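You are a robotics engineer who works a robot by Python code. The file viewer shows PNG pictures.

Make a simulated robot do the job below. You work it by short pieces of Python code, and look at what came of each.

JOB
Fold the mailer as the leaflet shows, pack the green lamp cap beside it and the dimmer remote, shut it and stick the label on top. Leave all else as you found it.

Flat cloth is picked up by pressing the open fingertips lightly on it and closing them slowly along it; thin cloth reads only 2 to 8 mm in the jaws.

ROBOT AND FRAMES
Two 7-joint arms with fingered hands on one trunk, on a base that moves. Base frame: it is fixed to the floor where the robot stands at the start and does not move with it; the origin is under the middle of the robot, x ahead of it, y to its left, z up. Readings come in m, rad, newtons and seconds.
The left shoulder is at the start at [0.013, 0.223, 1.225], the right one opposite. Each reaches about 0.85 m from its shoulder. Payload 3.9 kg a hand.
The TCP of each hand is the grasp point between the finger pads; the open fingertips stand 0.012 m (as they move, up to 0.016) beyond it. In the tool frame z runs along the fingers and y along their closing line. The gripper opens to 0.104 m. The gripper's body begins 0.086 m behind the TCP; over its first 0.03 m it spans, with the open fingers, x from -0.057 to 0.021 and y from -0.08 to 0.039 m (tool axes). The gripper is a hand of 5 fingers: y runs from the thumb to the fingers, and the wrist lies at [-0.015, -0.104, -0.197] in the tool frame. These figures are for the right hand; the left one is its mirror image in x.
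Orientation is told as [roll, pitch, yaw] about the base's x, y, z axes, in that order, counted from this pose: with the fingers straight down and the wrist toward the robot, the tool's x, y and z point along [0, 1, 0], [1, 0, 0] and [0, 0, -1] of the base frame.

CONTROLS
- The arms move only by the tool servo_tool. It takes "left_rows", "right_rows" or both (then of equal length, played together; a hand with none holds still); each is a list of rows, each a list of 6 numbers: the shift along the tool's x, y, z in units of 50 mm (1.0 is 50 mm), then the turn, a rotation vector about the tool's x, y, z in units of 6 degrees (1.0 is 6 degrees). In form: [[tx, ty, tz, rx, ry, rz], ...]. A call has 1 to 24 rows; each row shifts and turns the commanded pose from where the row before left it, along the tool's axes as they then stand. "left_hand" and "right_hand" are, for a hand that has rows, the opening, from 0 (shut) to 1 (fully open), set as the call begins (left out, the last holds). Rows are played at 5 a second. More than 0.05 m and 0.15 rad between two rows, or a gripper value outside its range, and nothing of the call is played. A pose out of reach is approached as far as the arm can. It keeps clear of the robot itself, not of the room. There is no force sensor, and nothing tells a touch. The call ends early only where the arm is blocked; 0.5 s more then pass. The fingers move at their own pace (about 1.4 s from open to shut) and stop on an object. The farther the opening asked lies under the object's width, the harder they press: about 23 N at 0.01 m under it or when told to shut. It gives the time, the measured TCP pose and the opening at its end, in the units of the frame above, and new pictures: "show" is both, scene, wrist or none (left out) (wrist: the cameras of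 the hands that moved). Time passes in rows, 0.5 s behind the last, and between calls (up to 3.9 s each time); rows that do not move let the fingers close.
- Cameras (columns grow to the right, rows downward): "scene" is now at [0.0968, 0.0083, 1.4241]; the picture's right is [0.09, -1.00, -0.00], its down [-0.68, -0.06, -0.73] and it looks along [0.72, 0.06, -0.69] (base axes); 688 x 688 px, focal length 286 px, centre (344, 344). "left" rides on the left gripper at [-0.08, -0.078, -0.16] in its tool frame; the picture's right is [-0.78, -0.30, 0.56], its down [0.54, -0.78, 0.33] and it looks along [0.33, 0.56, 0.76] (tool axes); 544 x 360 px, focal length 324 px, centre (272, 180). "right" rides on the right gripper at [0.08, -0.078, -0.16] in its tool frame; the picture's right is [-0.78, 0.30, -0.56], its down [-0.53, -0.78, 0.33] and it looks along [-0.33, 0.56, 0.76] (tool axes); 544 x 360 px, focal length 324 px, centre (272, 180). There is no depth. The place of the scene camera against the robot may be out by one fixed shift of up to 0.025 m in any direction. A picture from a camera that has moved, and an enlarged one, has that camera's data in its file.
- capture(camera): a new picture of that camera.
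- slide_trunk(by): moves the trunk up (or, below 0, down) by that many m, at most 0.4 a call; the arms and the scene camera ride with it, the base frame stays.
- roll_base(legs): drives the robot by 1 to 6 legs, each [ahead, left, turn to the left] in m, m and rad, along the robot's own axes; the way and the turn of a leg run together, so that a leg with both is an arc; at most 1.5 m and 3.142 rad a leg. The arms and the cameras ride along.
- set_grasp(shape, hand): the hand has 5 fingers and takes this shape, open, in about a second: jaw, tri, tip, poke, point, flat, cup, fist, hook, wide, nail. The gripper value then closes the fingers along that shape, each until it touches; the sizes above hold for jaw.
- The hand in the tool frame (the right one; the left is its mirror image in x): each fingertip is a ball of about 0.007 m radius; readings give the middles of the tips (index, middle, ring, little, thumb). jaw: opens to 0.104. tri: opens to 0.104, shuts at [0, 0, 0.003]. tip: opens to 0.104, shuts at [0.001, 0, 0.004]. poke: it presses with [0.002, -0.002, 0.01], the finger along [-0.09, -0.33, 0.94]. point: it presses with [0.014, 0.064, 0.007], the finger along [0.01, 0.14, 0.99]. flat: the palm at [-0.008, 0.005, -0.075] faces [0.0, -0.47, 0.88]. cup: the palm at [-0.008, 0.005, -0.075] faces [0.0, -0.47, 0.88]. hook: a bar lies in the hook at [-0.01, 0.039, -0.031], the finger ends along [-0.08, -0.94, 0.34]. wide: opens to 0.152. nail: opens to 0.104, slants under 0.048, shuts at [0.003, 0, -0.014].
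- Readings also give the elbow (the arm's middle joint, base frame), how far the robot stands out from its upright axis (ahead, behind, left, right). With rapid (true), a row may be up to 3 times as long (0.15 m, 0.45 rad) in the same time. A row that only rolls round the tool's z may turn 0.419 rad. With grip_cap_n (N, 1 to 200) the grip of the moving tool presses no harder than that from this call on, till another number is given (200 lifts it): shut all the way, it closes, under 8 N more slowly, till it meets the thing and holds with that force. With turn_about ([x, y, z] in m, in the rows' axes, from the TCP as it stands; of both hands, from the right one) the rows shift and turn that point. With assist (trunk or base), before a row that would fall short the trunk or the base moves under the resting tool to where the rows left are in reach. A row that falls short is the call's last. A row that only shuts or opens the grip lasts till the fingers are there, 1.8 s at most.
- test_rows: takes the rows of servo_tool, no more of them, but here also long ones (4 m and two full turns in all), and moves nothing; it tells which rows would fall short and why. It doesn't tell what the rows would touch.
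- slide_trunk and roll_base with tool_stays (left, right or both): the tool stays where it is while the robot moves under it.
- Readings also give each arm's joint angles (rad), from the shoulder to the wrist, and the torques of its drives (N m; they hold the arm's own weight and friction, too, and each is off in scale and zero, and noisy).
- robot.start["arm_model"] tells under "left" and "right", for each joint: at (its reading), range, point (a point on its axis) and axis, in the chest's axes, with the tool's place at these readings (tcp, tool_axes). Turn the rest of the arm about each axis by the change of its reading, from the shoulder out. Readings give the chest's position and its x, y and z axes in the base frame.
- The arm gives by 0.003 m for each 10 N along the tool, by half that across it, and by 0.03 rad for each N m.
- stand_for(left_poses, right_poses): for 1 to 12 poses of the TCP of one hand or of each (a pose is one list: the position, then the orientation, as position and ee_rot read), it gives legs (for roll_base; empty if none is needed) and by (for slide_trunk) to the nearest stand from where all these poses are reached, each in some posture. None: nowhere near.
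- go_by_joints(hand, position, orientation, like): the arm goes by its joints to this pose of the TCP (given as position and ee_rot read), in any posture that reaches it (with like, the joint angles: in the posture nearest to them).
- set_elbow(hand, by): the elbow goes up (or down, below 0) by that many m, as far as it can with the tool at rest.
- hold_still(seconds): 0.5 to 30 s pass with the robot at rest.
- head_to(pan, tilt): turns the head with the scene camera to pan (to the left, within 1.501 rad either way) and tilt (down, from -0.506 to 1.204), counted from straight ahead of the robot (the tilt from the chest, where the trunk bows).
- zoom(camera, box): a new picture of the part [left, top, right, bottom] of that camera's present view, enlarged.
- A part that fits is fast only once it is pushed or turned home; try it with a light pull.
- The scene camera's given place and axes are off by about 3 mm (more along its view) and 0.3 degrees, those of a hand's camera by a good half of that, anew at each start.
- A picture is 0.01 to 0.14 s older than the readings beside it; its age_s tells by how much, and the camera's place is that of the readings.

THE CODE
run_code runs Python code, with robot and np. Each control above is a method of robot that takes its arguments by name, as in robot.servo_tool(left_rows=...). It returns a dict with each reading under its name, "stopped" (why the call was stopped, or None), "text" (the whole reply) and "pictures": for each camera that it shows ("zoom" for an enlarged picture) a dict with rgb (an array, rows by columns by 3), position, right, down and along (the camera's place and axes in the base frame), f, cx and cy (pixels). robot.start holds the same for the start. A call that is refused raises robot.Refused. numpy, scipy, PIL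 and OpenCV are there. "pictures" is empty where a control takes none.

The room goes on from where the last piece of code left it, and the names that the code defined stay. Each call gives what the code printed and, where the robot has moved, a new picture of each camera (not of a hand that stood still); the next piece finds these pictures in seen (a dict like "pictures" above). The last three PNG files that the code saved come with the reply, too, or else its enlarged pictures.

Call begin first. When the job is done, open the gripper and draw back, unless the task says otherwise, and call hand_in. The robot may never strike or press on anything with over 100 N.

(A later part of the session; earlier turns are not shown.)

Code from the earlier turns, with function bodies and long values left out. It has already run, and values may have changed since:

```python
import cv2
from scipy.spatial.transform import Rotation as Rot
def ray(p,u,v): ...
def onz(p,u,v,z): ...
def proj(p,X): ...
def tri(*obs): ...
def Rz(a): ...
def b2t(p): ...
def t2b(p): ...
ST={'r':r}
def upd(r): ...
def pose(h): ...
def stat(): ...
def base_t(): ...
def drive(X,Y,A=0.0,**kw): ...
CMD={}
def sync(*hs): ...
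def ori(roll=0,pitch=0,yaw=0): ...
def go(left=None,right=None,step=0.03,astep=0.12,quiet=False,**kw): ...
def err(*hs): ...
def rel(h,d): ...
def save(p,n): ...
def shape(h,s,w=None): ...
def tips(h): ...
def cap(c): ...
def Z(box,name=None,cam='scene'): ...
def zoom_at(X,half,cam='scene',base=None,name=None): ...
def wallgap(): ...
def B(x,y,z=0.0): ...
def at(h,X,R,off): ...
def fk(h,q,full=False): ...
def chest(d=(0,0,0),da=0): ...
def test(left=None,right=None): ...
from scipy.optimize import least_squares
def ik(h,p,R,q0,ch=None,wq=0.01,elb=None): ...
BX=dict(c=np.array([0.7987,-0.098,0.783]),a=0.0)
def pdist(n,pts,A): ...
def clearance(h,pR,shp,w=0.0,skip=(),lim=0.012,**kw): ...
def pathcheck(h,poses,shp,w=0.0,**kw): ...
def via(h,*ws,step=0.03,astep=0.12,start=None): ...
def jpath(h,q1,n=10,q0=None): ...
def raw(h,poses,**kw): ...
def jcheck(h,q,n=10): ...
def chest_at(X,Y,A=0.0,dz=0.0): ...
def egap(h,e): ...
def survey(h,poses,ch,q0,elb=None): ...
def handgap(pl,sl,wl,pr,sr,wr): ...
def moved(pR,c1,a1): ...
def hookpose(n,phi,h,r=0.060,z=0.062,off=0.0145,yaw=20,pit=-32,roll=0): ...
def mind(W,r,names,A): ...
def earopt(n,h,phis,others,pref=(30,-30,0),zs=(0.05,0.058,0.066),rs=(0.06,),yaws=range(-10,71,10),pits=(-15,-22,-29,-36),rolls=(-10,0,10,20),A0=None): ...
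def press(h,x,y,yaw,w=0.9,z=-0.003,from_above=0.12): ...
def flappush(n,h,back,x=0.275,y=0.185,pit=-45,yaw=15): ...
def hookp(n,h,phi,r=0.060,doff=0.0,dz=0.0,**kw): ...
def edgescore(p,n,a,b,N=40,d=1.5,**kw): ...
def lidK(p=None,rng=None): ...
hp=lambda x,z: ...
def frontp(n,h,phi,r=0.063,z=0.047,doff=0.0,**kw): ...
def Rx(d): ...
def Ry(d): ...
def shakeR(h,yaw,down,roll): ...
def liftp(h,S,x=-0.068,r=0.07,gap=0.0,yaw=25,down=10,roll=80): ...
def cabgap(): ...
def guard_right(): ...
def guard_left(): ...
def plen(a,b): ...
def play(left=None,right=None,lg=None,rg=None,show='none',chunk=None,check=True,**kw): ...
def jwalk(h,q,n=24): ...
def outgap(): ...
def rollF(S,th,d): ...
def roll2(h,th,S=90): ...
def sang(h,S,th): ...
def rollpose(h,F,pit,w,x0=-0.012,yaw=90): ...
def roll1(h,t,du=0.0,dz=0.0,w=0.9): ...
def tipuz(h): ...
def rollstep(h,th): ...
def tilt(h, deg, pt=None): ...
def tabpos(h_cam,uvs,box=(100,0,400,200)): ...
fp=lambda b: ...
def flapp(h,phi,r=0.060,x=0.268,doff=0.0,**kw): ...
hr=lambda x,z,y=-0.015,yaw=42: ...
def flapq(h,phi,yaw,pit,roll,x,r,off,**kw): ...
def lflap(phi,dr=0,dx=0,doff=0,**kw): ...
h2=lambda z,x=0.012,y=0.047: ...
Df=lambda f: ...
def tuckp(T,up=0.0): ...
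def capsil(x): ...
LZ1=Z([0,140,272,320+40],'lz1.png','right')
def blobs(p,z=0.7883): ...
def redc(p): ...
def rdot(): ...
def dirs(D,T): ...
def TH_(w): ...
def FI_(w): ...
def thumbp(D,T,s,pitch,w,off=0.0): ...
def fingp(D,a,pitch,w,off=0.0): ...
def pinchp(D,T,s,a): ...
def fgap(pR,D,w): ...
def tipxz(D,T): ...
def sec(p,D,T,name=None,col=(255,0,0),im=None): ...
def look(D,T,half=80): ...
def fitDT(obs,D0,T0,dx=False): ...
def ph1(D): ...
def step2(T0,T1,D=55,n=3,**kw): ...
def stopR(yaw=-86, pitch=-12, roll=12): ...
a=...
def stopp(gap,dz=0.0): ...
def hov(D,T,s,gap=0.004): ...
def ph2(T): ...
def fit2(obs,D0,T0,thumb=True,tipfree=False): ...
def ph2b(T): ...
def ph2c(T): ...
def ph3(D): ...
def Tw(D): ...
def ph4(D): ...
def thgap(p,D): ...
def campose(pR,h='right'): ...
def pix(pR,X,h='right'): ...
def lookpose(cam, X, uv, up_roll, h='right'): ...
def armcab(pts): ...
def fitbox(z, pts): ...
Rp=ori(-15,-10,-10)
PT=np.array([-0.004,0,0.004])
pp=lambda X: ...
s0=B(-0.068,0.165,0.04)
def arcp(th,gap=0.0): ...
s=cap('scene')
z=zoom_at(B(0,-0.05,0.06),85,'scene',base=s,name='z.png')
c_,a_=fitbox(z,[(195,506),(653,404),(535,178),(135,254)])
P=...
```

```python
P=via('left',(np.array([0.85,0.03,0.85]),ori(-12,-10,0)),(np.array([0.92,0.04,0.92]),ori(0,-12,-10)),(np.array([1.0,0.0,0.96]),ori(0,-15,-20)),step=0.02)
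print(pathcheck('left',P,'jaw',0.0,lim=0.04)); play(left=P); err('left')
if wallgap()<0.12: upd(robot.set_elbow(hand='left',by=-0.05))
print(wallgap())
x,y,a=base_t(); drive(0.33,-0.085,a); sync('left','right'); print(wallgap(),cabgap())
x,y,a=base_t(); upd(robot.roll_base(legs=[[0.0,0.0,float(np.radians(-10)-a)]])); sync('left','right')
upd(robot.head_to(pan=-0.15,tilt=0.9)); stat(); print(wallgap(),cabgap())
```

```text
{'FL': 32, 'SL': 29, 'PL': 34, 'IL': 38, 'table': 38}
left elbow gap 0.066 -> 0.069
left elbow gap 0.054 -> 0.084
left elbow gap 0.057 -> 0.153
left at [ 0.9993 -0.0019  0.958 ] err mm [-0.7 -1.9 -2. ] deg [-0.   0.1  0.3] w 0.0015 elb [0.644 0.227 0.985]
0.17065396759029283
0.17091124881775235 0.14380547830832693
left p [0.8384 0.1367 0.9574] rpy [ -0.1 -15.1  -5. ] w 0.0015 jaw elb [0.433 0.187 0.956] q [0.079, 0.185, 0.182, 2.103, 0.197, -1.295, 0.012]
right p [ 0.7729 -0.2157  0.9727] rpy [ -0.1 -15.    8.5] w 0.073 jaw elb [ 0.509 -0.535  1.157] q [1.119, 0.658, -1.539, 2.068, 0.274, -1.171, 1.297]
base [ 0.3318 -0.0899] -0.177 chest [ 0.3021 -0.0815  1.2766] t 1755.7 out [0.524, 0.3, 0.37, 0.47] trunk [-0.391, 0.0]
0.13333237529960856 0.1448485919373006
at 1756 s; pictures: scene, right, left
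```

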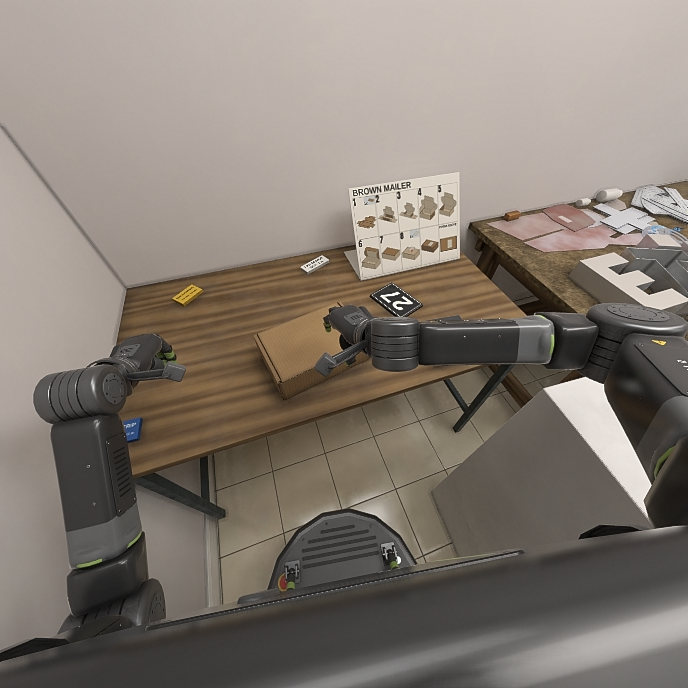

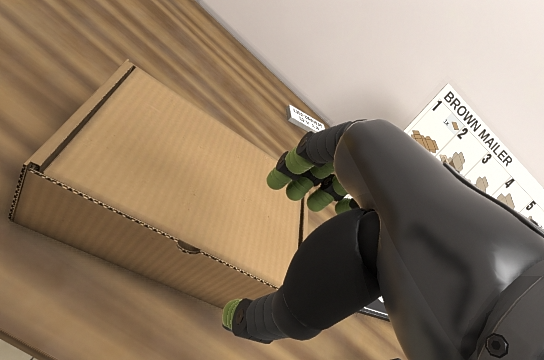

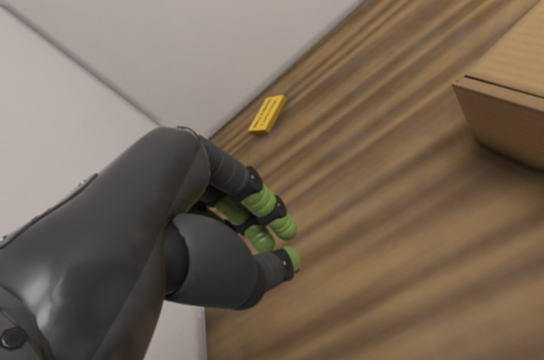

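```python
c,C=chest()
def showq(q):
    P_,R_,pts=fk('right',np.array(q),True); p=c+C@P_; R=C@R_; pts=pts@C.T+c
    print(np.round(q,2),'tcp',p.round(3),'z',R[:,2].round(2),'y',R[:,1].round(2),'elb',pts[3].round(2),'wr',pts[5].round(2),armcab(pts),clearance('right',(p,R),'jaw',0.7,lim=0.04))
q0=np.array(ST['r']['right_joint angles'])
qa=np.array([0.15,0.0,-0.15,1.9,0,-0.7,0]); qb=np.array([-0.1,0.0,-0.15,1.45,0,0.6,0])
for k in range(0,6): showq(q0+(qa-q0)*k/5)
for k in range(1,5): showq(qa+(qb-qa)*k/4)
pick=(np.array([0.734,-0.543,0.853]),ori(0,-88,-32)); pre=(pick[0]-0.06*pick[1][:,2],pick[1])
for pR in (pre,pick): showq(ik('right',*pR,qb,chest())[0])
```

```text
[ 1.12  0.66 -1.54  2.07  0.27 -1.17  1.3 ] tcp [ 0.775 -0.216  0.974] z [ 0.26  0.04 -0.97] y [0.95 0.14 0.26] elb [ 0.51 -0.53  1.16] wr [ 0.63 -0.25  1.14] (np.float64(0.15), np.float64(0.308)) {}
[ 0.93  0.53 -1.26  2.03  0.22 -1.08  1.04] tcp [ 0.796 -0.148  1.016] z [ 0.37  0.17 -0.92] y [0.87 0.27 0.4 ] elb [ 0.51 -0.49  1.11] wr [ 0.64 -0.22  1.15] (np.float64(0.108), np.float64(0.317)) {}
[ 0.73  0.39 -0.98  2.    0.16 -0.98  0.78] tcp [ 0.821 -0.124  1.059] z [ 0.48  0.26 -0.84] y [0.79 0.28 0.54] elb [ 0.49 -0.45  1.05] wr [ 0.65 -0.22  1.17] (np.float64(0.089), np.float64(0.291)) {}
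[ 0.54  0.26 -0.71  1.97  0.11 -0.89  0.52] tcp [ 0.85  -0.149  1.081] z [ 0.6   0.26 -0.76] y [0.73 0.21 0.65] elb [ 0.46 -0.41  1.01] wr [ 0.66 -0.24  1.16] (np.float64(0.102), np.float64(0.275)) {}
[ 0.34  0.13 -0.43  1.93  0.05 -0.79  0.26] tcp [ 0.869 -0.218  1.062] z [ 0.67  0.16 -0.73] y [0.72 0.1  0.69] elb [ 0.42 -0.36  0.98] wr [ 0.66 -0.27  1.13] (np.float64(0.139), np.float64(0.263)) {}
[ 0.15  0.   -0.15  1.9   0.   -0.7   0.  ] tcp [ 0.855 -0.314  0.994] z [ 0.64 -0.03 -0.76] y [ 0.76 -0.01  0.65] elb [ 0.37 -0.32  0.96] wr [ 0.65 -0.32  1.08] (np.float64(0.184), np.float64(0.239)) {}
[ 0.09  0.   -0.15  1.79  0.   -0.38  0.  ] tcp [ 0.863 -0.311  0.972] z [ 0.75 -0.03 -0.66] y [ 0.66 -0.01  0.75] elb [ 0.35 -0.31  0.95] wr [ 0.64 -0.32  1.02] (np.float64(0.187), np.float64(0.193)) {}
[ 0.02  0.   -0.15  1.67  0.   -0.05  0.  ] tcp [ 0.855 -0.308  0.951] z [ 0.84 -0.02 -0.54] y [ 0.54 -0.01  0.84] elb [ 0.33 -0.31  0.95] wr [ 0.63 -0.32  0.97] (np.float64(0.186), np.float64(0.145)) {'F': (33, (0, -44, 3)), 'D': (31, (0, -44, 3)), 'T': (33, (0, -44, 3)), 'FR': (40, (0, -44, 3)), 'SR': (39, (0, -44, 3)), 'PR': (34, (0, -44, 3)), 'IR': (35, (0, -44, 3)), 'DR': (38, (0, -44, 3))}
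[-0.04  0.   -0.15  1.56  0.    0.27  0.  ] tcp [ 0.834 -0.304  0.931] z [ 0.91 -0.02 -0.4 ] y [ 0.4  -0.01  0.91] elb [ 0.31 -0.31  0.95] wr [ 0.61 -0.31  0.92] (np.float64(0.189), np.float64(0.109)) {'F': (15, (0, -44, 3)), 'D': (21, (0, -44, 3)), 'T': (20, (0, -44, 3)), 'FR': (30, (0, -44, 3)), 'SR': (31, (0, -44, 3)), 'PR': (28, (0, -44, 3)), 'IR': (27, (0, -44, 3)), 'DR': (34, (0, -44, 3))}
[-0.1   0.   -0.15  1.45  0.    0.6   0.  ] tcp [ 0.799 -0.3    0.913] z [ 0.96 -0.02 -0.26] y [ 0.26 -0.02  0.96] elb [ 0.29 -0.3   0.95] wr [ 0.58 -0.31  0.86] (np.float64(0.193), np.float64(0.097)) {'F': (34, (0, -44, 3))}
[-0.09  0.03  0.21  1.03  0.18  1.24 -0.12] tcp [ 0.683 -0.511  0.855] z [ 0.85 -0.53 -0.03] y [ 0.03 -0.02  1.  ] elb [ 0.29 -0.32  0.95] wr [ 0.5  -0.42  0.76] (np.float64(0.084), np.float64(0.148)) {}
[ 0.11  0.09  0.19  0.79  0.2   1.27 -0.1 ] tcp [ 0.734 -0.543  0.853] z [ 0.85 -0.53 -0.03] y [ 0.03 -0.02  1.  ] elb [ 0.35 -0.35  0.96] wr [ 0.56 -0.45  0.76] (np.float64(0.052), np.float64(0.097)) {'table': 16, 'dispenser': 2}
at 1756 s; pictures: none, as the robot has not moved
```

```python
qa=np.array([0.2,0.0,-0.15,1.9,0,-0.7,0])
P_,R_=fk('right',qa); pa=(c+C@P_,C@R_)
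go(right=pa,step=0.02,astep=0.1,rg=0.35); stat()
for k in range(6):
    e=b2t(ST['r']['right_elbow']); q=ST['r']['right_joint angles']
    if abs(q[4])<0.12 or e[1]>-0.35: break
    by=-0.05 if e[2]>1.02 else -0.02
    upd(robot.set_elbow(hand='right',by=by)); print(b2t(ST['r']['right_elbow']).round(3),ST['r']['right_joint angles'],round(cabgap(),3))
```

```text
right at [ 0.87   -0.3152  1.0224] err mm [1.2 1.1 1. ] deg [-0.2 -0.1 -0.1] w 0.0387 elb [ 0.471 -0.553  1.142]
left p [0.8384 0.1364 0.9575] rpy [ -0.1 -15.1  -5. ] w 0.0015 jaw elb [0.433 0.187 0.956] q [0.08, 0.185, 0.182, 2.105, 0.197, -1.297, 0.012]
right p [ 0.87   -0.3152  1.0224] rpy [ -2.7 -43.1   0.2] w 0.0387 jaw elb [ 0.471 -0.553  1.142] q [0.984, 0.77, -1.424, 1.899, -0.353, -0.977, 1.562]
base [ 0.3318 -0.0899] -0.177 chest [ 0.3019 -0.083   1.2762] t 1758.3 out [0.608, 0.301, 0.37, 0.505] trunk [-0.391, 0.0]
[ 0.447 -0.539  1.098] [0.764, 0.721, -1.145, 1.894, -0.349, -0.915, 1.358] 0.086
[ 0.427 -0.509  1.052] [0.564, 0.62, -0.869, 1.895, -0.321, -0.846, 1.11] 0.051
[ 0.401 -0.454  1.007] [0.377, 0.436, -0.578, 1.895, -0.25, -0.771, 0.759] 0.059
[ 0.397 -0.42   0.983] [0.307, 0.319, -0.443, 1.897, -0.192, -0.742, 0.553] 0.083
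[ 0.386 -0.37   0.965] [0.246, 0.166, -0.298, 1.897, -0.108, -0.716, 0.291] 0.129
at 1763 s; pictures: scene, right
```

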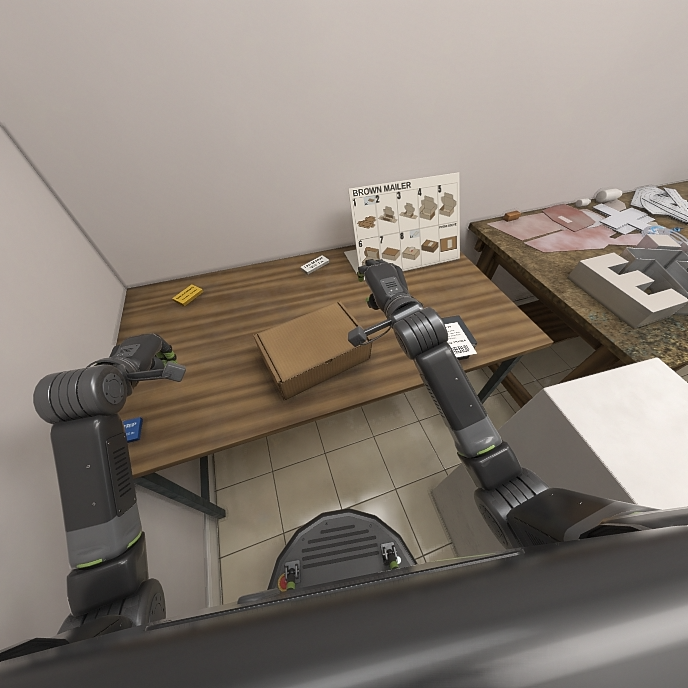

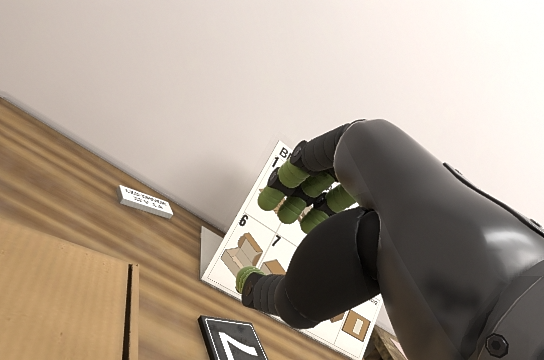

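```python
sync('right')
def guard_right():
    g=cabgap()
    if g<0.035: print('right elbow gap %.3f'%g,b2t(ST['r']['right_elbow']).round(3))
    if g<0.015: raise RuntimeError('elbow near cabinet')
qb=np.array([0.05,0.1,-0.2,1.45,-0.05,0.6,0.15])
q0=np.array(ST['r']['right_joint angles']); c,C=chest()
for k in range(0,5): showq(q0+(qb-q0)*k/4)
jwalk('right',qb,n=15); stat()
```

```text
[ 0.25  0.17 -0.3   1.9  -0.11 -0.72  0.29] tcp [ 0.869 -0.313  1.022] z [ 0.68 -0.04 -0.73] y [0.73 0.   0.68] elb [ 0.39 -0.37  0.97] wr [ 0.66 -0.32  1.1 ] (np.float64(0.131), np.float64(0.248)) {}
[ 0.2   0.15 -0.27  1.79 -0.09 -0.39  0.26] tcp [ 0.882 -0.306  1.011] z [ 0.79  0.01 -0.61] y [0.61 0.04 0.79] elb [ 0.37 -0.36  0.96] wr [ 0.66 -0.33  1.05] (np.float64(0.138), np.float64(0.213)) {}
[ 0.15  0.13 -0.25  1.67 -0.08 -0.06  0.22] tcp [ 0.881 -0.302  1.   ] z [ 0.88  0.05 -0.47] y [0.47 0.06 0.88] elb [ 0.36 -0.36  0.96] wr [ 0.66 -0.33  1.  ] (np.float64(0.145), np.float64(0.168)) {}
[ 0.1   0.12 -0.22  1.56 -0.06  0.27  0.19] tcp [ 0.866 -0.3    0.99 ] z [ 0.95  0.08 -0.31] y [0.31 0.05 0.95] elb [ 0.35 -0.35  0.95] wr [ 0.65 -0.34  0.95] (np.float64(0.152), np.float64(0.124)) {}
[ 0.05  0.1  -0.2   1.45 -0.05  0.6   0.15] tcp [ 0.838 -0.303  0.978] z [ 0.99  0.09 -0.14] y [0.14 0.04 0.99] elb [ 0.33 -0.34  0.95] wr [ 0.63 -0.34  0.9 ] (np.float64(0.16), np.float64(0.089)) {}
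2 [ 0.22  0.2  -0.31  1.81 -0.15 -0.46  0.36] plan [-0.1  -0.45  0.26] 0.118
5 [ 0.18  0.16 -0.28  1.71 -0.19 -0.19  0.36] plan [-0.08 -0.19  0.23] 0.132
8 [ 0.13  0.12 -0.23  1.63 -0.22  0.07  0.35] plan [-0.07  0.07  0.21] 0.146
11 [ 0.08  0.07 -0.17  1.54 -0.22  0.34  0.3 ] plan [-0.06  0.34  0.18] 0.162
14 [ 0.04  0.03 -0.11  1.45 -0.24  0.61  0.29] plan [-0.05  0.6   0.15] 0.179
left p [0.839  0.1381 0.9577] rpy [ -0.1 -15.1  -5. ] w 0.0015 jaw elb [0.433 0.188 0.961] q [0.079, 0.185, 0.182, 2.103, 0.197, -1.293, 0.012]
right p [ 0.8391 -0.3055  0.9784] rpy [ -9.2 -81.5  14.7] w 0.0387 jaw elb [ 0.333 -0.32   0.952] q [0.042, 0.033, -0.112, 1.447, -0.237, 0.609, 0.286]
base [ 0.3318 -0.0899] -0.177 chest [ 0.3019 -0.0812  1.2763] t 1772.4 out [0.562, 0.3, 0.371, 0.283] trunk [-0.391, 0.0]
at 1772 s; pictures: scene, right
```

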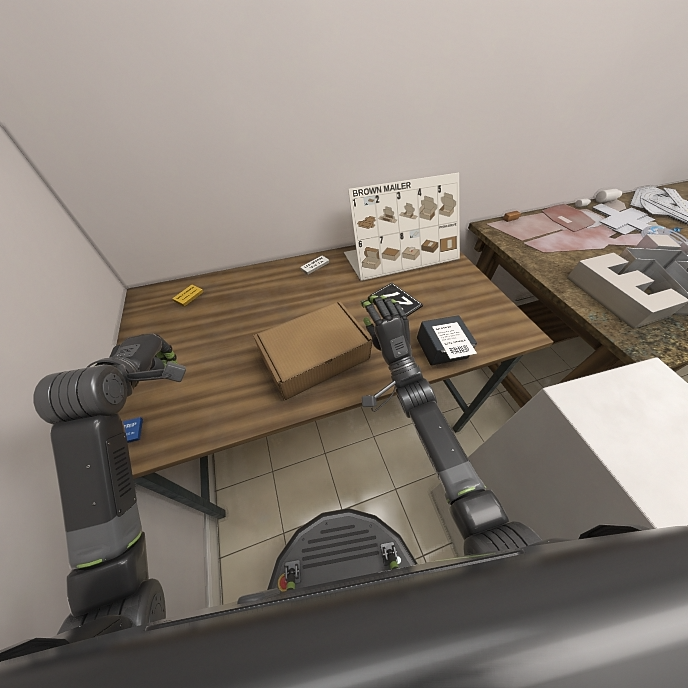

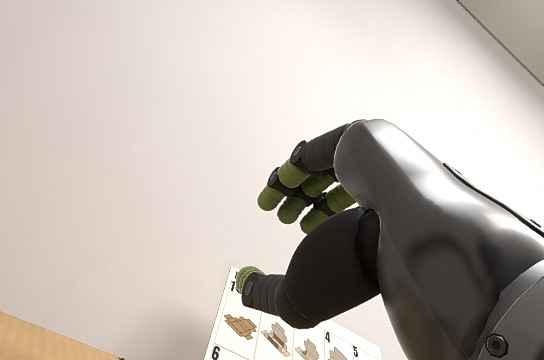

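```python
s=cap('scene'); SL1=zoom_at((0.78,-0.55,0.84),36,'scene',base=s,name='a.png')
print('cab corner',b2t(onz(s,545,388,0.95)),b2t(onz(s,662,358,0.95)),b2t(onz(s,662,529,0.95)))
Rk=ori(0,-89,-32)
w1=(np.array([0.72,-0.40,0.93]),ori(0,-85,-15)); w2=(np.array([0.66,-0.48,0.86]),Rk)
P=via('right',w1,w2,step=0.015,astep=0.08); print(pathcheck('right',P,'jaw',0.35,lim=0.04),test(right=P))
play(right=P,chunk=5); err('right'); stat(); print(cabgap())
```

```text
cab corner [ 0.549  -0.5865  0.95  ] [ 0.5271 -0.8882  0.95  ] [ 0.2946 -0.5762  0.95  ]
{} {}
right at [ 0.6601 -0.4816  0.8608] err mm [ 0.1 -1.6  0.8] deg [ 0.  -0.2  0.3] w 0.0387 elb [ 0.256 -0.355  0.956]
left p [0.8385 0.1362 0.9582] rpy [ -0.1 -15.2  -5. ] w 0.0015 jaw elb [0.435 0.185 0.959] q [0.079, 0.185, 0.182, 2.105, 0.197, -1.295, 0.012]
right p [ 0.6601 -0.4816  0.8608] rpy [  9.3 -89.2 -41.1] w 0.0387 jaw elb [ 0.256 -0.355  0.956] q [-0.173, 0.178, -0.127, 1.115, 0.541, 1.335, -0.346]
base [ 0.3318 -0.0899] -0.177 chest [ 0.2994 -0.081   1.2771] t 1778.9 out [0.502, 0.301, 0.37, 0.377] trunk [-0.391, 0.0]
0.14432598008866093
at 1779 s; pictures: scene, right, a.png
```

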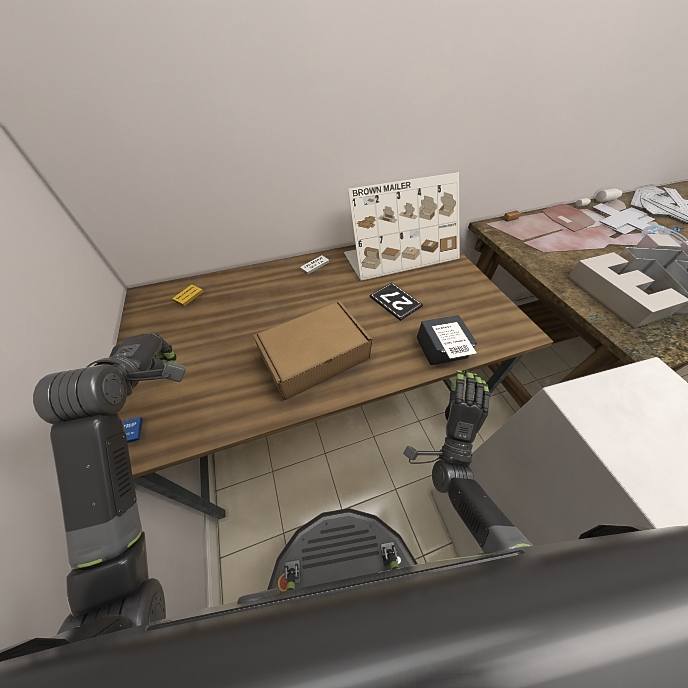

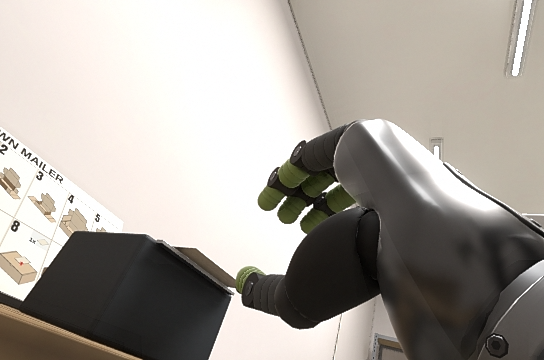

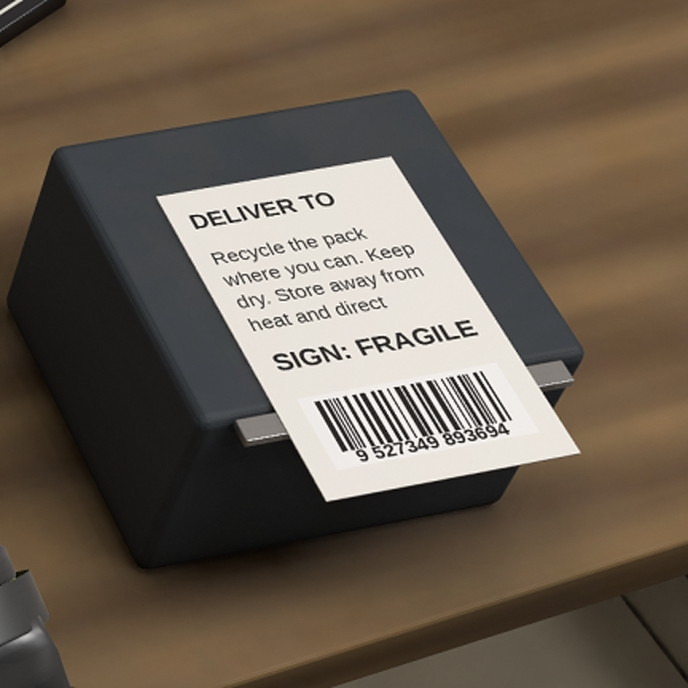

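```python
LU=Z([130,220,266,310],'b.png','right')
```

```text
at 1779 s; pictures: b.png
```

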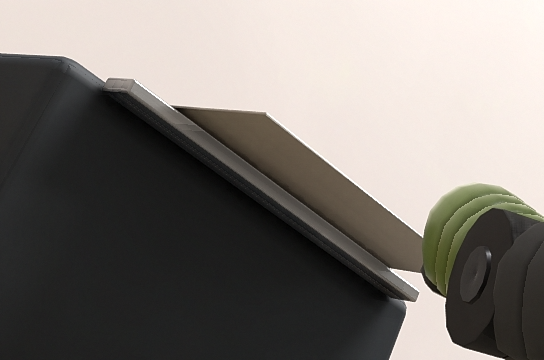

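```python
def T3(name,*o):
    X,res=tri(*o); X=b2t(X); print(name,X.round(4),(np.array(res)*1000).round(1)); return X
NL=T3('near-left',(SL1,328,502),(LU,267,112))
NR=T3('near-right',(SL1,581,454),(LZ1,133,343))
FL_=T3('far-left',(SL1,157,196),(LZ1,150,67))
FR_=T3('far-right',(SL1,392,156),(LZ1,266,145))
BL=T3('bar left',(SL1,245,441),(LU,134,79))
BR=T3('bar right',(SL1,574,380),(LU,419,292),(LZ1,190,301))
# near edge seen from below, against the line from the top view
for zt in (0.850,0.853,0.856):
    a=b2t(onz(LZ1,133,343,zt)); b=b2t(onz(LZ1,0,277,zt)); print(zt,a.round(4),b.round(4),proj(LU,t2b(a)).round(0),proj(LU,t2b(b)).round(0))
```

```text
near-left [ 0.7255 -0.5036  0.8568] [0.3 0.3]
near-right [ 0.7182 -0.5798  0.8557] [0.6 0.6]
far-left [ 0.84   -0.5164  0.856 ] [0.3 0.3]
far-right [ 0.8309 -0.5913  0.857 ] [0.3 0.3]
bar left [ 0.7514 -0.4941  0.8557] [0.3 0.3]
bar right [ 0.741  -0.5936  0.8558] [0.3 0.6 0.9]
0.85 [ 0.7196 -0.5803  0.85  ] [ 0.7256 -0.5206  0.85  ] [460. 311.] [300. 188.]
0.853 [ 0.7191 -0.5799  0.853 ] [ 0.725  -0.5209  0.853 ] [466. 297.] [309. 174.]
0.856 [ 0.7187 -0.5795  0.856 ] [ 0.7245 -0.5211  0.856 ] [472. 284.] [319. 161.]
at 1779 s; pictures: none, as the robot has not moved
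```

```python
play(right=[CMD['right']]*6,rg=0.0,grip_cap_n=10); print('jaw',ST['r']['right_fingertips'],ST['r']['right_width'])
shape('right','tri'); play(right=[CMD['right']]*9,rg=0.0); print('tri',ST['r']['right_fingertips'],ST['r']['right_width'])
Z([200,130,400,330],'a.png','right')
play(right=[CMD['right']]*5,rg=0.25); print('tri',ST['r']['right_fingertips'],ST['r']['right_width'])
```

```text
jaw [[0.0071, 0.007, 0.0037], [-0.0119, 0.003, 0.0044], [-0.028, 0.0038, 0.0009], [-0.0425, 0.006, -0.0119], [-0.0003, -0.002, 0.0015]] 0.0
tri [[0.0088, 0.0017, 0.0035], [-0.0079, 0.0024, 0.0029], [-0.0253, -0.0052, -0.0654], [-0.0364, -0.0063, -0.0699], [0.0005, -0.0051, 0.0028]] 0.0
tri [[0.0092, 0.0203, 0.0045], [-0.0092, 0.0201, 0.0037], [-0.0252, -0.0071, -0.0547], [-0.0368, -0.0081, -0.0619], [0.0009, -0.021, 0.0027]] 0.0264
at 1791 s; pictures: scene, right, a.png
```

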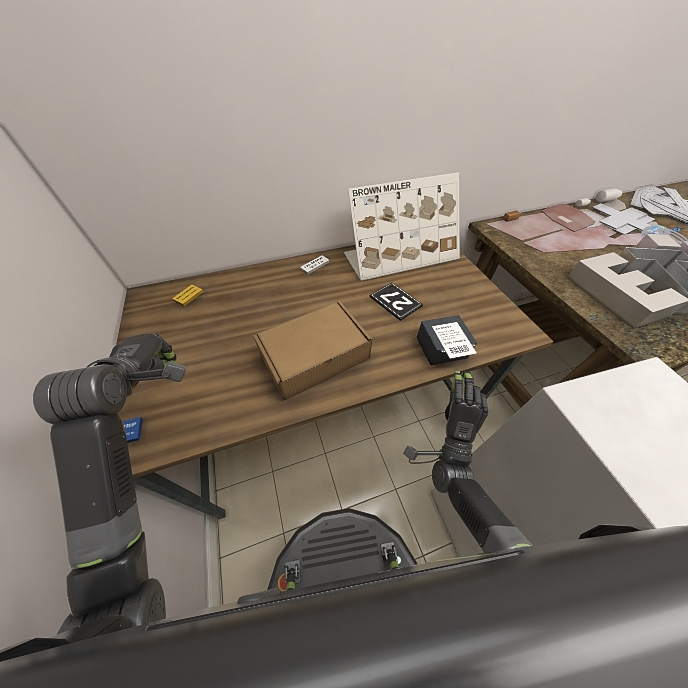

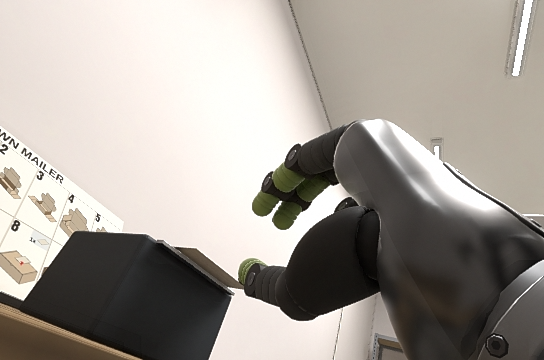

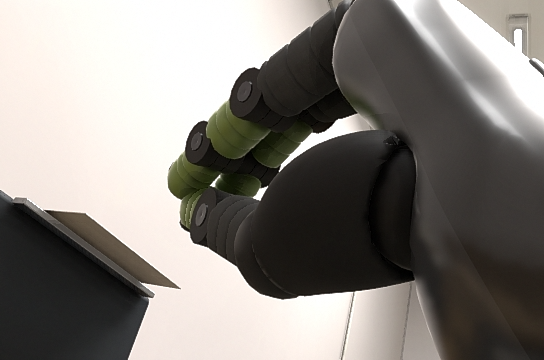

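```python
LA=np.radians(-6.1); eL=np.array([np.cos(LA),np.sin(LA),0]); LNc=np.array([0.7219,-0.5417,0.8563])
GP=LNc+0.012*eL
Rk=ori(0,-90,-32); TT=np.array([0.0005,-0.0005,0.003])
pk=lambda back: at('right',GP-back*Rk[:,2],Rk,TT)
P=via('right',pk(0.05),pk(0.025),step=0.008); print(test(right=P))
play(right=P,chunk=6); err('right'); print(tips('right')[[0,1,4]],cabgap())
Z([180,150,330,330],'a.png','right'); zoom_at(GP,30,'scene',name='b.png')
```

```text
{}
right at [ 0.7099 -0.5322  0.8559] err mm [ 0.1 -3.6 -0.9] deg [ 0.3  0.2 -0.3] w 0.0265 elb [ 0.318 -0.382  0.96 ]
[[ 0.7187 -0.5269  0.8762]
 [ 0.7082 -0.542   0.876 ]
 [ 0.7126 -0.5328  0.8349]] 0.11684006015628987
at 1794 s; pictures: scene, right, a.png, b.png
```

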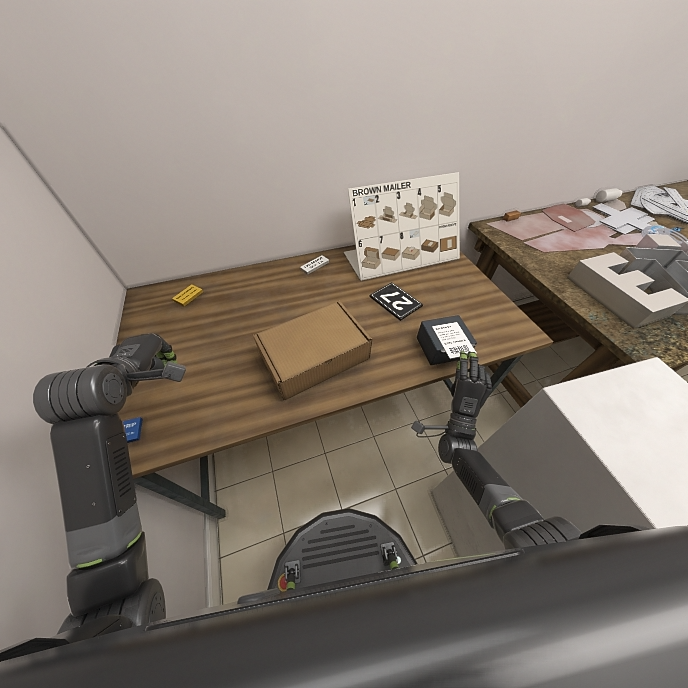

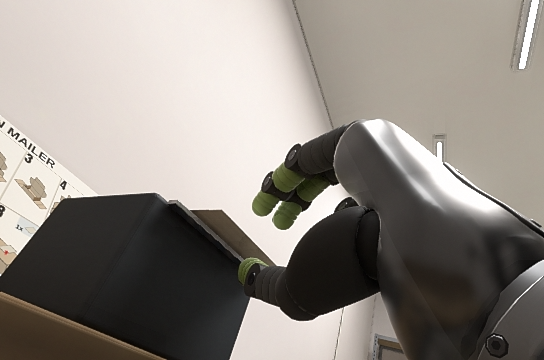

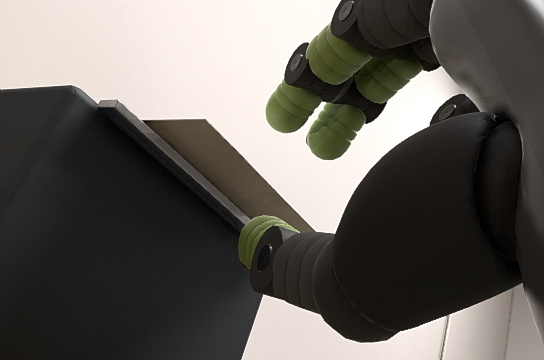

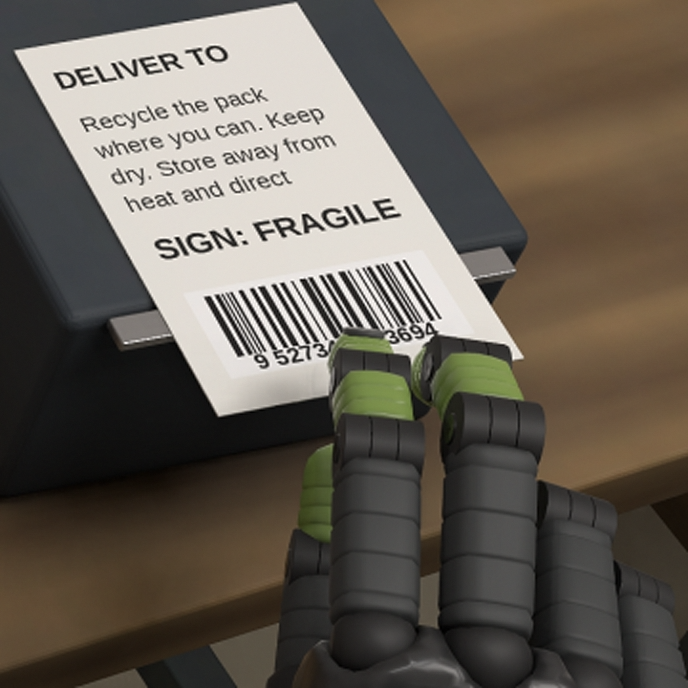

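```python
corr=np.array([0,0.003,0.0008])
t=pk(0.0); go(right=(t[0]+corr,t[1]),step=0.005)
tp=tips('right'); mid=(tp[0]+tp[1])/4+tp[4]/2; print(mid,GP,(mid-GP)*1000)
e=GP-mid
if np.abs(e).max()>0.001: go(right=rel('right',e),step=0.003); tp=tips('right'); mid=(tp[0]+tp[1])/4+tp[4]/2; print((mid-GP)*1000)
za=Z([180,150,330,330],None,'right'); im=za['rgb'].copy()
for X in (NL,NR,BL): cv2.circle(im,tuple(np.round(proj(za,t2b(X))).astype(int)),4,(255,0,0),1)
save(im,'a.png')
```

```text
right at [ 0.7318 -0.543   0.8574] err mm [ 0.7 -4.2 -0.2] deg [ 0.3  0.2 -0.4] w 0.0265 elb [ 0.345 -0.387  0.964]
[ 0.7349 -0.5445  0.857 ] [ 0.7338 -0.543   0.8563] [ 1.0324 -1.4934  0.6833]
right at [ 0.7295 -0.5399  0.8573] err mm [-0.5 -2.6  0.4] deg [ 0.4  0.2 -0.5] w 0.0265 elb [ 0.342 -0.386  0.961]
[-1.2648  1.6552  0.5774]
at 1796 s; pictures: scene, right, a.png
```

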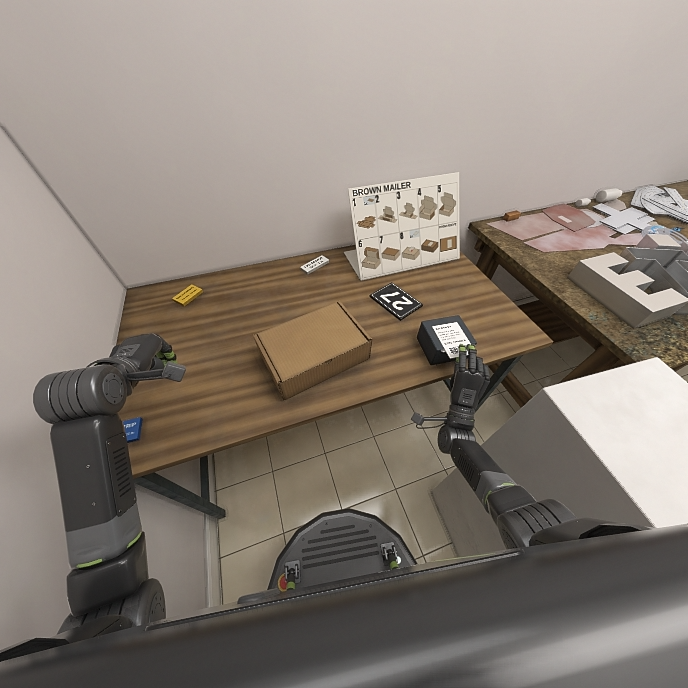

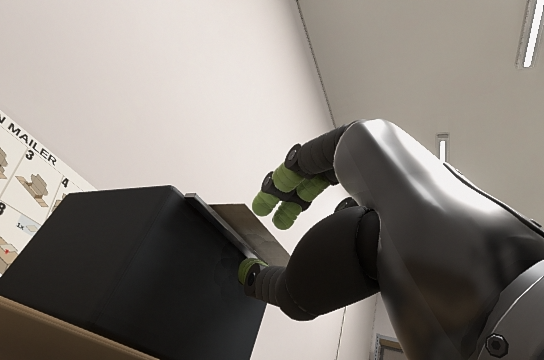

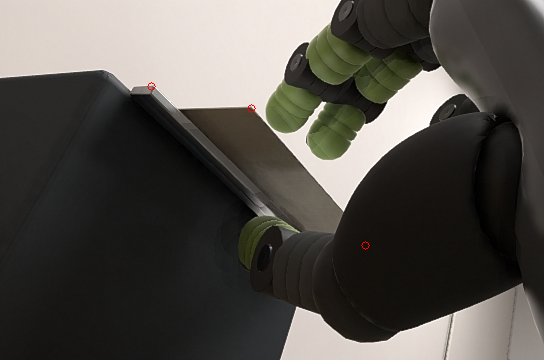

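```python
go(right=rel('right',(0.0012,-0.0003,0)),step=0.003)
play(right=[CMD['right']]*8,rg=0.0,grip_cap_n=10); err('right'); print(ST['r']['right_fingertips'],tips('right')[[0,1,4]])
za=Z([180,150,330,330],None,'right'); im=za['rgb'].copy()
for X in (NL,NR,BL): cv2.circle(im,tuple(np.round(proj(za,t2b(X))).astype(int)),4,(255,0,0),1)
save(im,'a.png')
zs=zoom_at((0.78,-0.55,0.84),36,'scene'); im=zs['rgb'].copy()
for X in (NL,NR,FL_,FR_): cv2.circle(im,tuple(np.round(proj(zs,t2b(X))).astype(int)),4,(255,0,0),1)
save(im,'b.png')
```

```text
right at [ 0.7305 -0.5399  0.8563] err mm [-0.7 -2.3 -0.6] deg [ 0.3  0.2 -0.3] w 0.0265 elb [ 0.343 -0.385  0.962]
right at [ 0.7306 -0.5399  0.8564] err mm [-0.6 -2.3 -0.5] deg [ 0.3  0.2 -0.4] w 0.0 elb [ 0.343 -0.385  0.962]
[[0.008, 0.0048, 0.0044], [-0.0079, 0.0038, 0.003], [-0.0247, -0.0044, -0.0656], [-0.0372, -0.006, -0.0702], [0.0002, -0.0061, 0.0025]] [[ 0.7386 -0.5355  0.8612]
 [ 0.7289 -0.5482  0.8602]
 [ 0.7328 -0.541   0.8503]]
at 1800 s; pictures: scene, right, a.png, b.png
```

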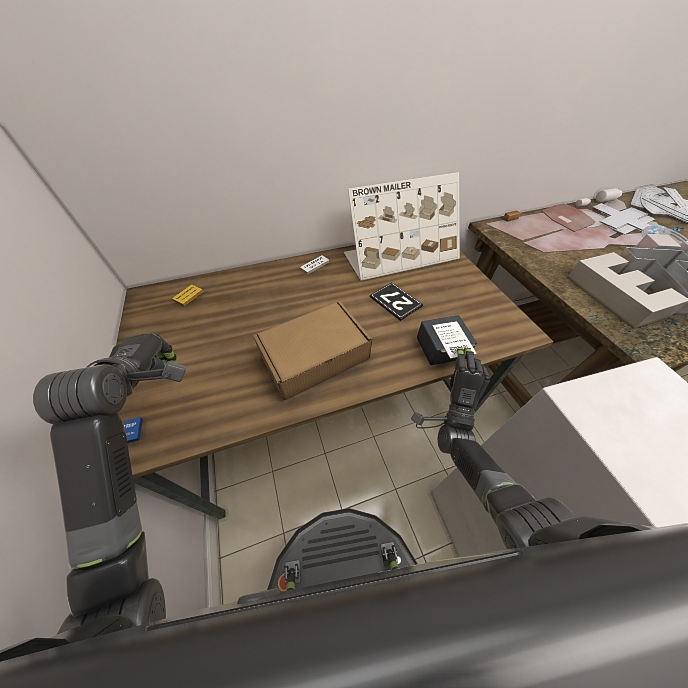

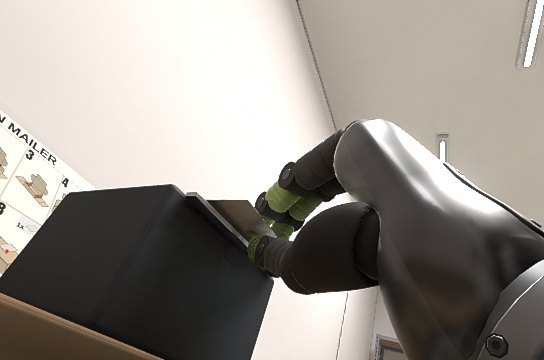

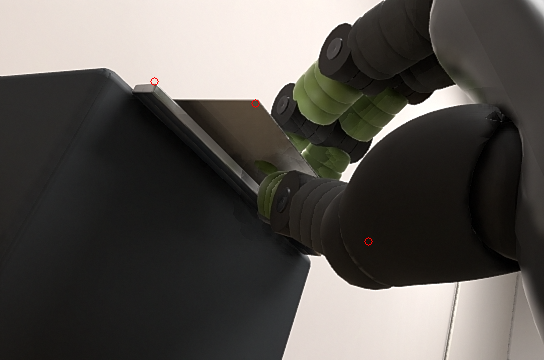

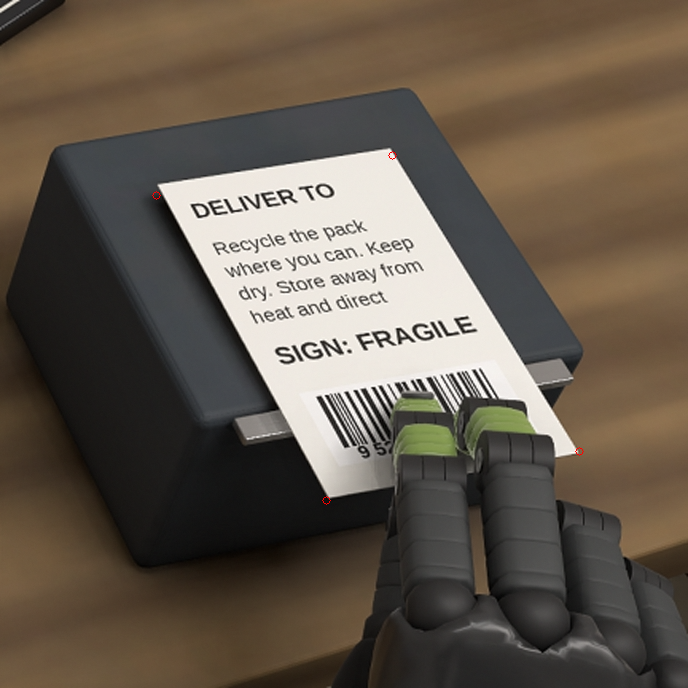

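```python
go(right=rel('right',(-0.003,0,0.01)),step=0.002)
go(right=rel('right',(-0.005,0.005,0.025)),step=0.005); print(ST['r']['right_fingertips'])
H1=cap('right'); HZ1=Z([60,100,330,330],'a.png','right')
HS1=zoom_at((0.78,-0.55,0.87),36,'scene',name='b.png'); HP1=pose('right')
```

```text
right at [ 0.7279 -0.5389  0.8659] err mm [-0.3 -1.3 -1. ] deg [ 0.1 -0.2  0.1] w 0.0 elb [ 0.333 -0.385  0.959]
right at [ 0.7213 -0.5346  0.8929] err mm [-1.9 -2.   1. ] deg [ 0.2 -0.2 -0. ] w 0.0 elb [ 0.304 -0.383  0.959]
[[0.0085, 0.0057, 0.0038], [-0.0079, 0.0038, 0.003], [-0.0246, -0.0034, -0.0661], [-0.0373, -0.0052, -0.0708], [0.0002, -0.0061, 0.0025]]
at 1803 s; pictures: scene, right, a.png, b.png
```

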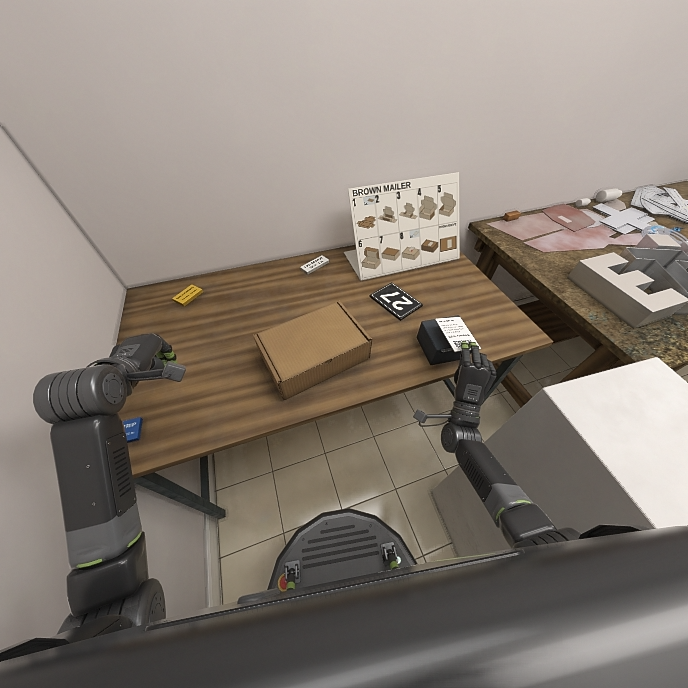

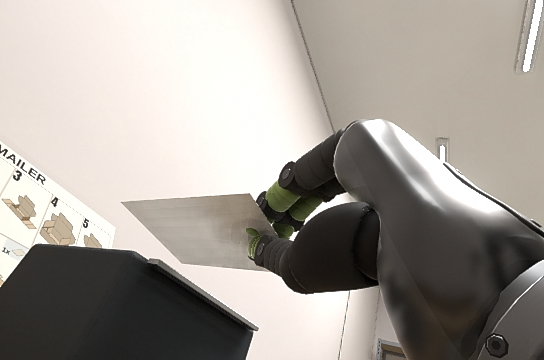

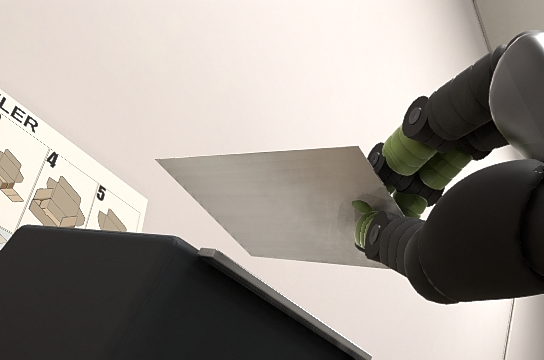

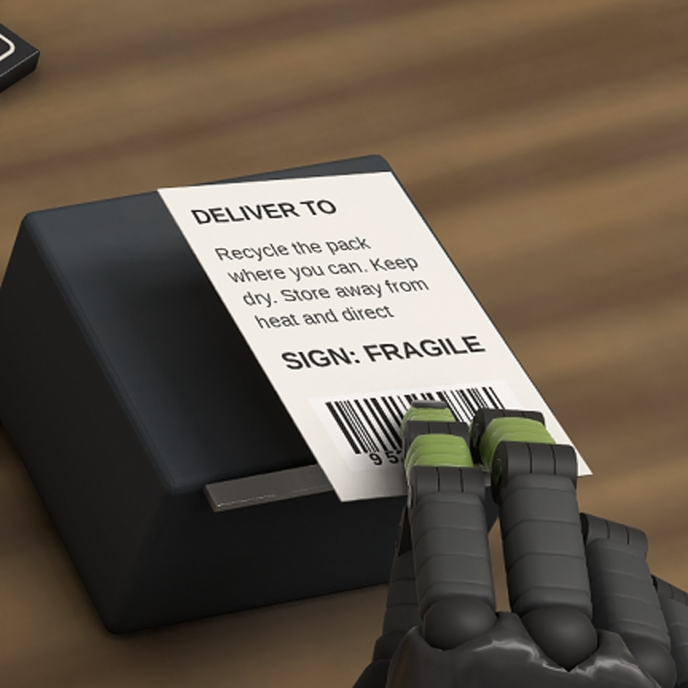

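```python
LW,LLn=0.076,0.1143
LC={'NL':(-LLn/2,LW/2,0),'NR':(-LLn/2,-LW/2,0),'FL':(LLn/2,LW/2,0),'FR':(LLn/2,-LW/2,0)}
def fitlabel(obs,c0,R0):
    def f(x):
        R=Rot.from_rotvec(x[3:]).as_matrix()@R0; e=[]
        for p,u,v,k in obs:
            o,d=ray(p,u,v); e+=list(np.cross(t2b(c0+x[:3]+R@np.array(LC[k]))-o,d)*1000)
        return np.array(e)
    s=least_squares(f,np.zeros(6)); print('res',np.linalg.norm(f(s.x).reshape(-1,3),axis=1).round(1))
    return c0+s.x[:3],Rot.from_rotvec(s.x[3:]).as_matrix()@R0
lc,lR=fitlabel([(HZ1,155,159,'FL'),(HZ1,358,146,'NL'),(HZ1,249,255,'FR'),(HS1,157,189,'FL'),(HS1,391,171,'FR'),(HS1,340,502,'NL'),(HS1,593,475,'NR')],np.array([0.77,-0.54,0.893]),Rz(LA))
print(lc,Rot.from_matrix(lR).as_euler('xyz',degrees=True))
LT_c=HP1[1].T@(lc-HP1[0]); LT_R=HP1[1].T@lR; print(LT_c,LT_R.round(3))
print('pinch in label',lR.T@(HP1[0]+HP1[1]@TT-lc))
```

```text
res [0.7 1.1 1.6 0.6 1.1 0.5 1.3]
[ 0.7715 -0.5412  0.893 ] [ 7.3625  0.2902 -5.8058]
[ 0.0211 -0.      0.046 ] [[ 0.442  0.891 -0.108]
 [-0.008  0.124  0.992]
 [ 0.897 -0.438  0.062]]
pinch in label [-0.0477  0.0004 -0.0009]
at 1803 s; pictures: none, as the robot has not moved
```

```python
s=cap('scene'); zb=zoom_at(B(0,0,0.06),72,'scene',base=s,name='z.png')
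def labelpose(th,h=0.0,dx=0.0,dy=0.0,dyaw=0.0):
    R=Rz(BX['a']+np.radians(dyaw))@Ry(th)
    far=B(0.002+LLn/2+dx,dy,0.088+h)
    return far-R@np.array([LLn/2,0,0]),R
def handfor(lp):
    R=lp[1]@LT_R.T; return lp[0]-R@LT_c,R
for th in (12,14,16,18):
    hp=handfor(labelpose(th)); print(th,hp[0].round(3),clearance('right',hp,'jaw',0.0,lim=0.02))
hp=handfor(labelpose(16,0.02))
w1=(np.array([0.73,-0.48,0.93]),CMD['right'][1]); 
P=via('right',w1,hp,step=0.012,astep=0.05); print(len(P),test(right=P),pathcheck('right',P,'jaw',0.0,lim=0.04))
print(min((p[0]+p[1]@(LT_c+LT_R@np.array(LC[k])))[2] for p in P[3:] for k in LC))
survey('right',P[::6]+[hp],chest(),ST['r']['right_joint angles'])
```

```text
12 [ 0.856 -0.188  0.893] {'F': (-9, (0, -30, -49)), 'D': (-11, (0, -22, -24)), 'T': (-11, (0, -26, -37))}
14 [ 0.856 -0.188  0.897] {'F': (-7, (0, -30, -49)), 'D': (-8, (0, -26, -37)), 'T': (-7, (0, -26, -37))}
16 [ 0.857 -0.188  0.9  ] {'F': (-3, (0, -30, -49)), 'D': (-4, (0, -26, -37)), 'T': (-2, (0, -26, -37))}
18 [ 0.858 -0.187  0.904] {'F': (2, (0, -30, -49)), 'D': (0, (0, -26, -37)), 'T': (3, (0, -26, -37))}
33 {} {'F': 17, 'D': 15, 'T': 18}
0.891
[-0.03  0.22 -0.09  1.11  0.55  1.19 -0.34] 0.0 0.0 elb [ 0.299 -0.377  0.956] gap 0.108 wr [ 0.549 -0.432  0.794]
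[-0.09  0.14 -0.11  1.32  0.54  1.08 -0.48] 0.0 0.0 elb [ 0.283 -0.349  0.951] gap 0.136 wr [ 0.557 -0.38   0.826]
[-0.07  0.08 -0.19  1.32  0.48  1.01 -0.56] 0.0 0.0 elb [ 0.294 -0.328  0.949] gap 0.157 wr [ 0.574 -0.331  0.833]
[-0.03  0.01 -0.26  1.3   0.43  0.94 -0.63] 0.0 0.0 elb [ 0.311 -0.307  0.948] gap 0.178 wr [ 0.592 -0.283  0.84 ]
[ 0.02 -0.07 -0.32  1.25  0.39  0.88 -0.69] 0.0 0.0 elb [ 0.332 -0.283  0.95 ] gap 0.202 wr [ 0.613 -0.235  0.848]
[ 0.09 -0.15 -0.38  1.16  0.36  0.81 -0.75] 0.0 0.0 elb [ 0.357 -0.258  0.957] gap 0.227 wr [ 0.635 -0.187  0.858]
[ 0.12 -0.18 -0.39  1.12  0.35  0.8  -0.77] 0.0 0.0 elb [ 0.367 -0.25   0.96 ] gap 0.235 wr [ 0.642 -0.171  0.861]
at 1803 s; pictures: scene, z.png
```

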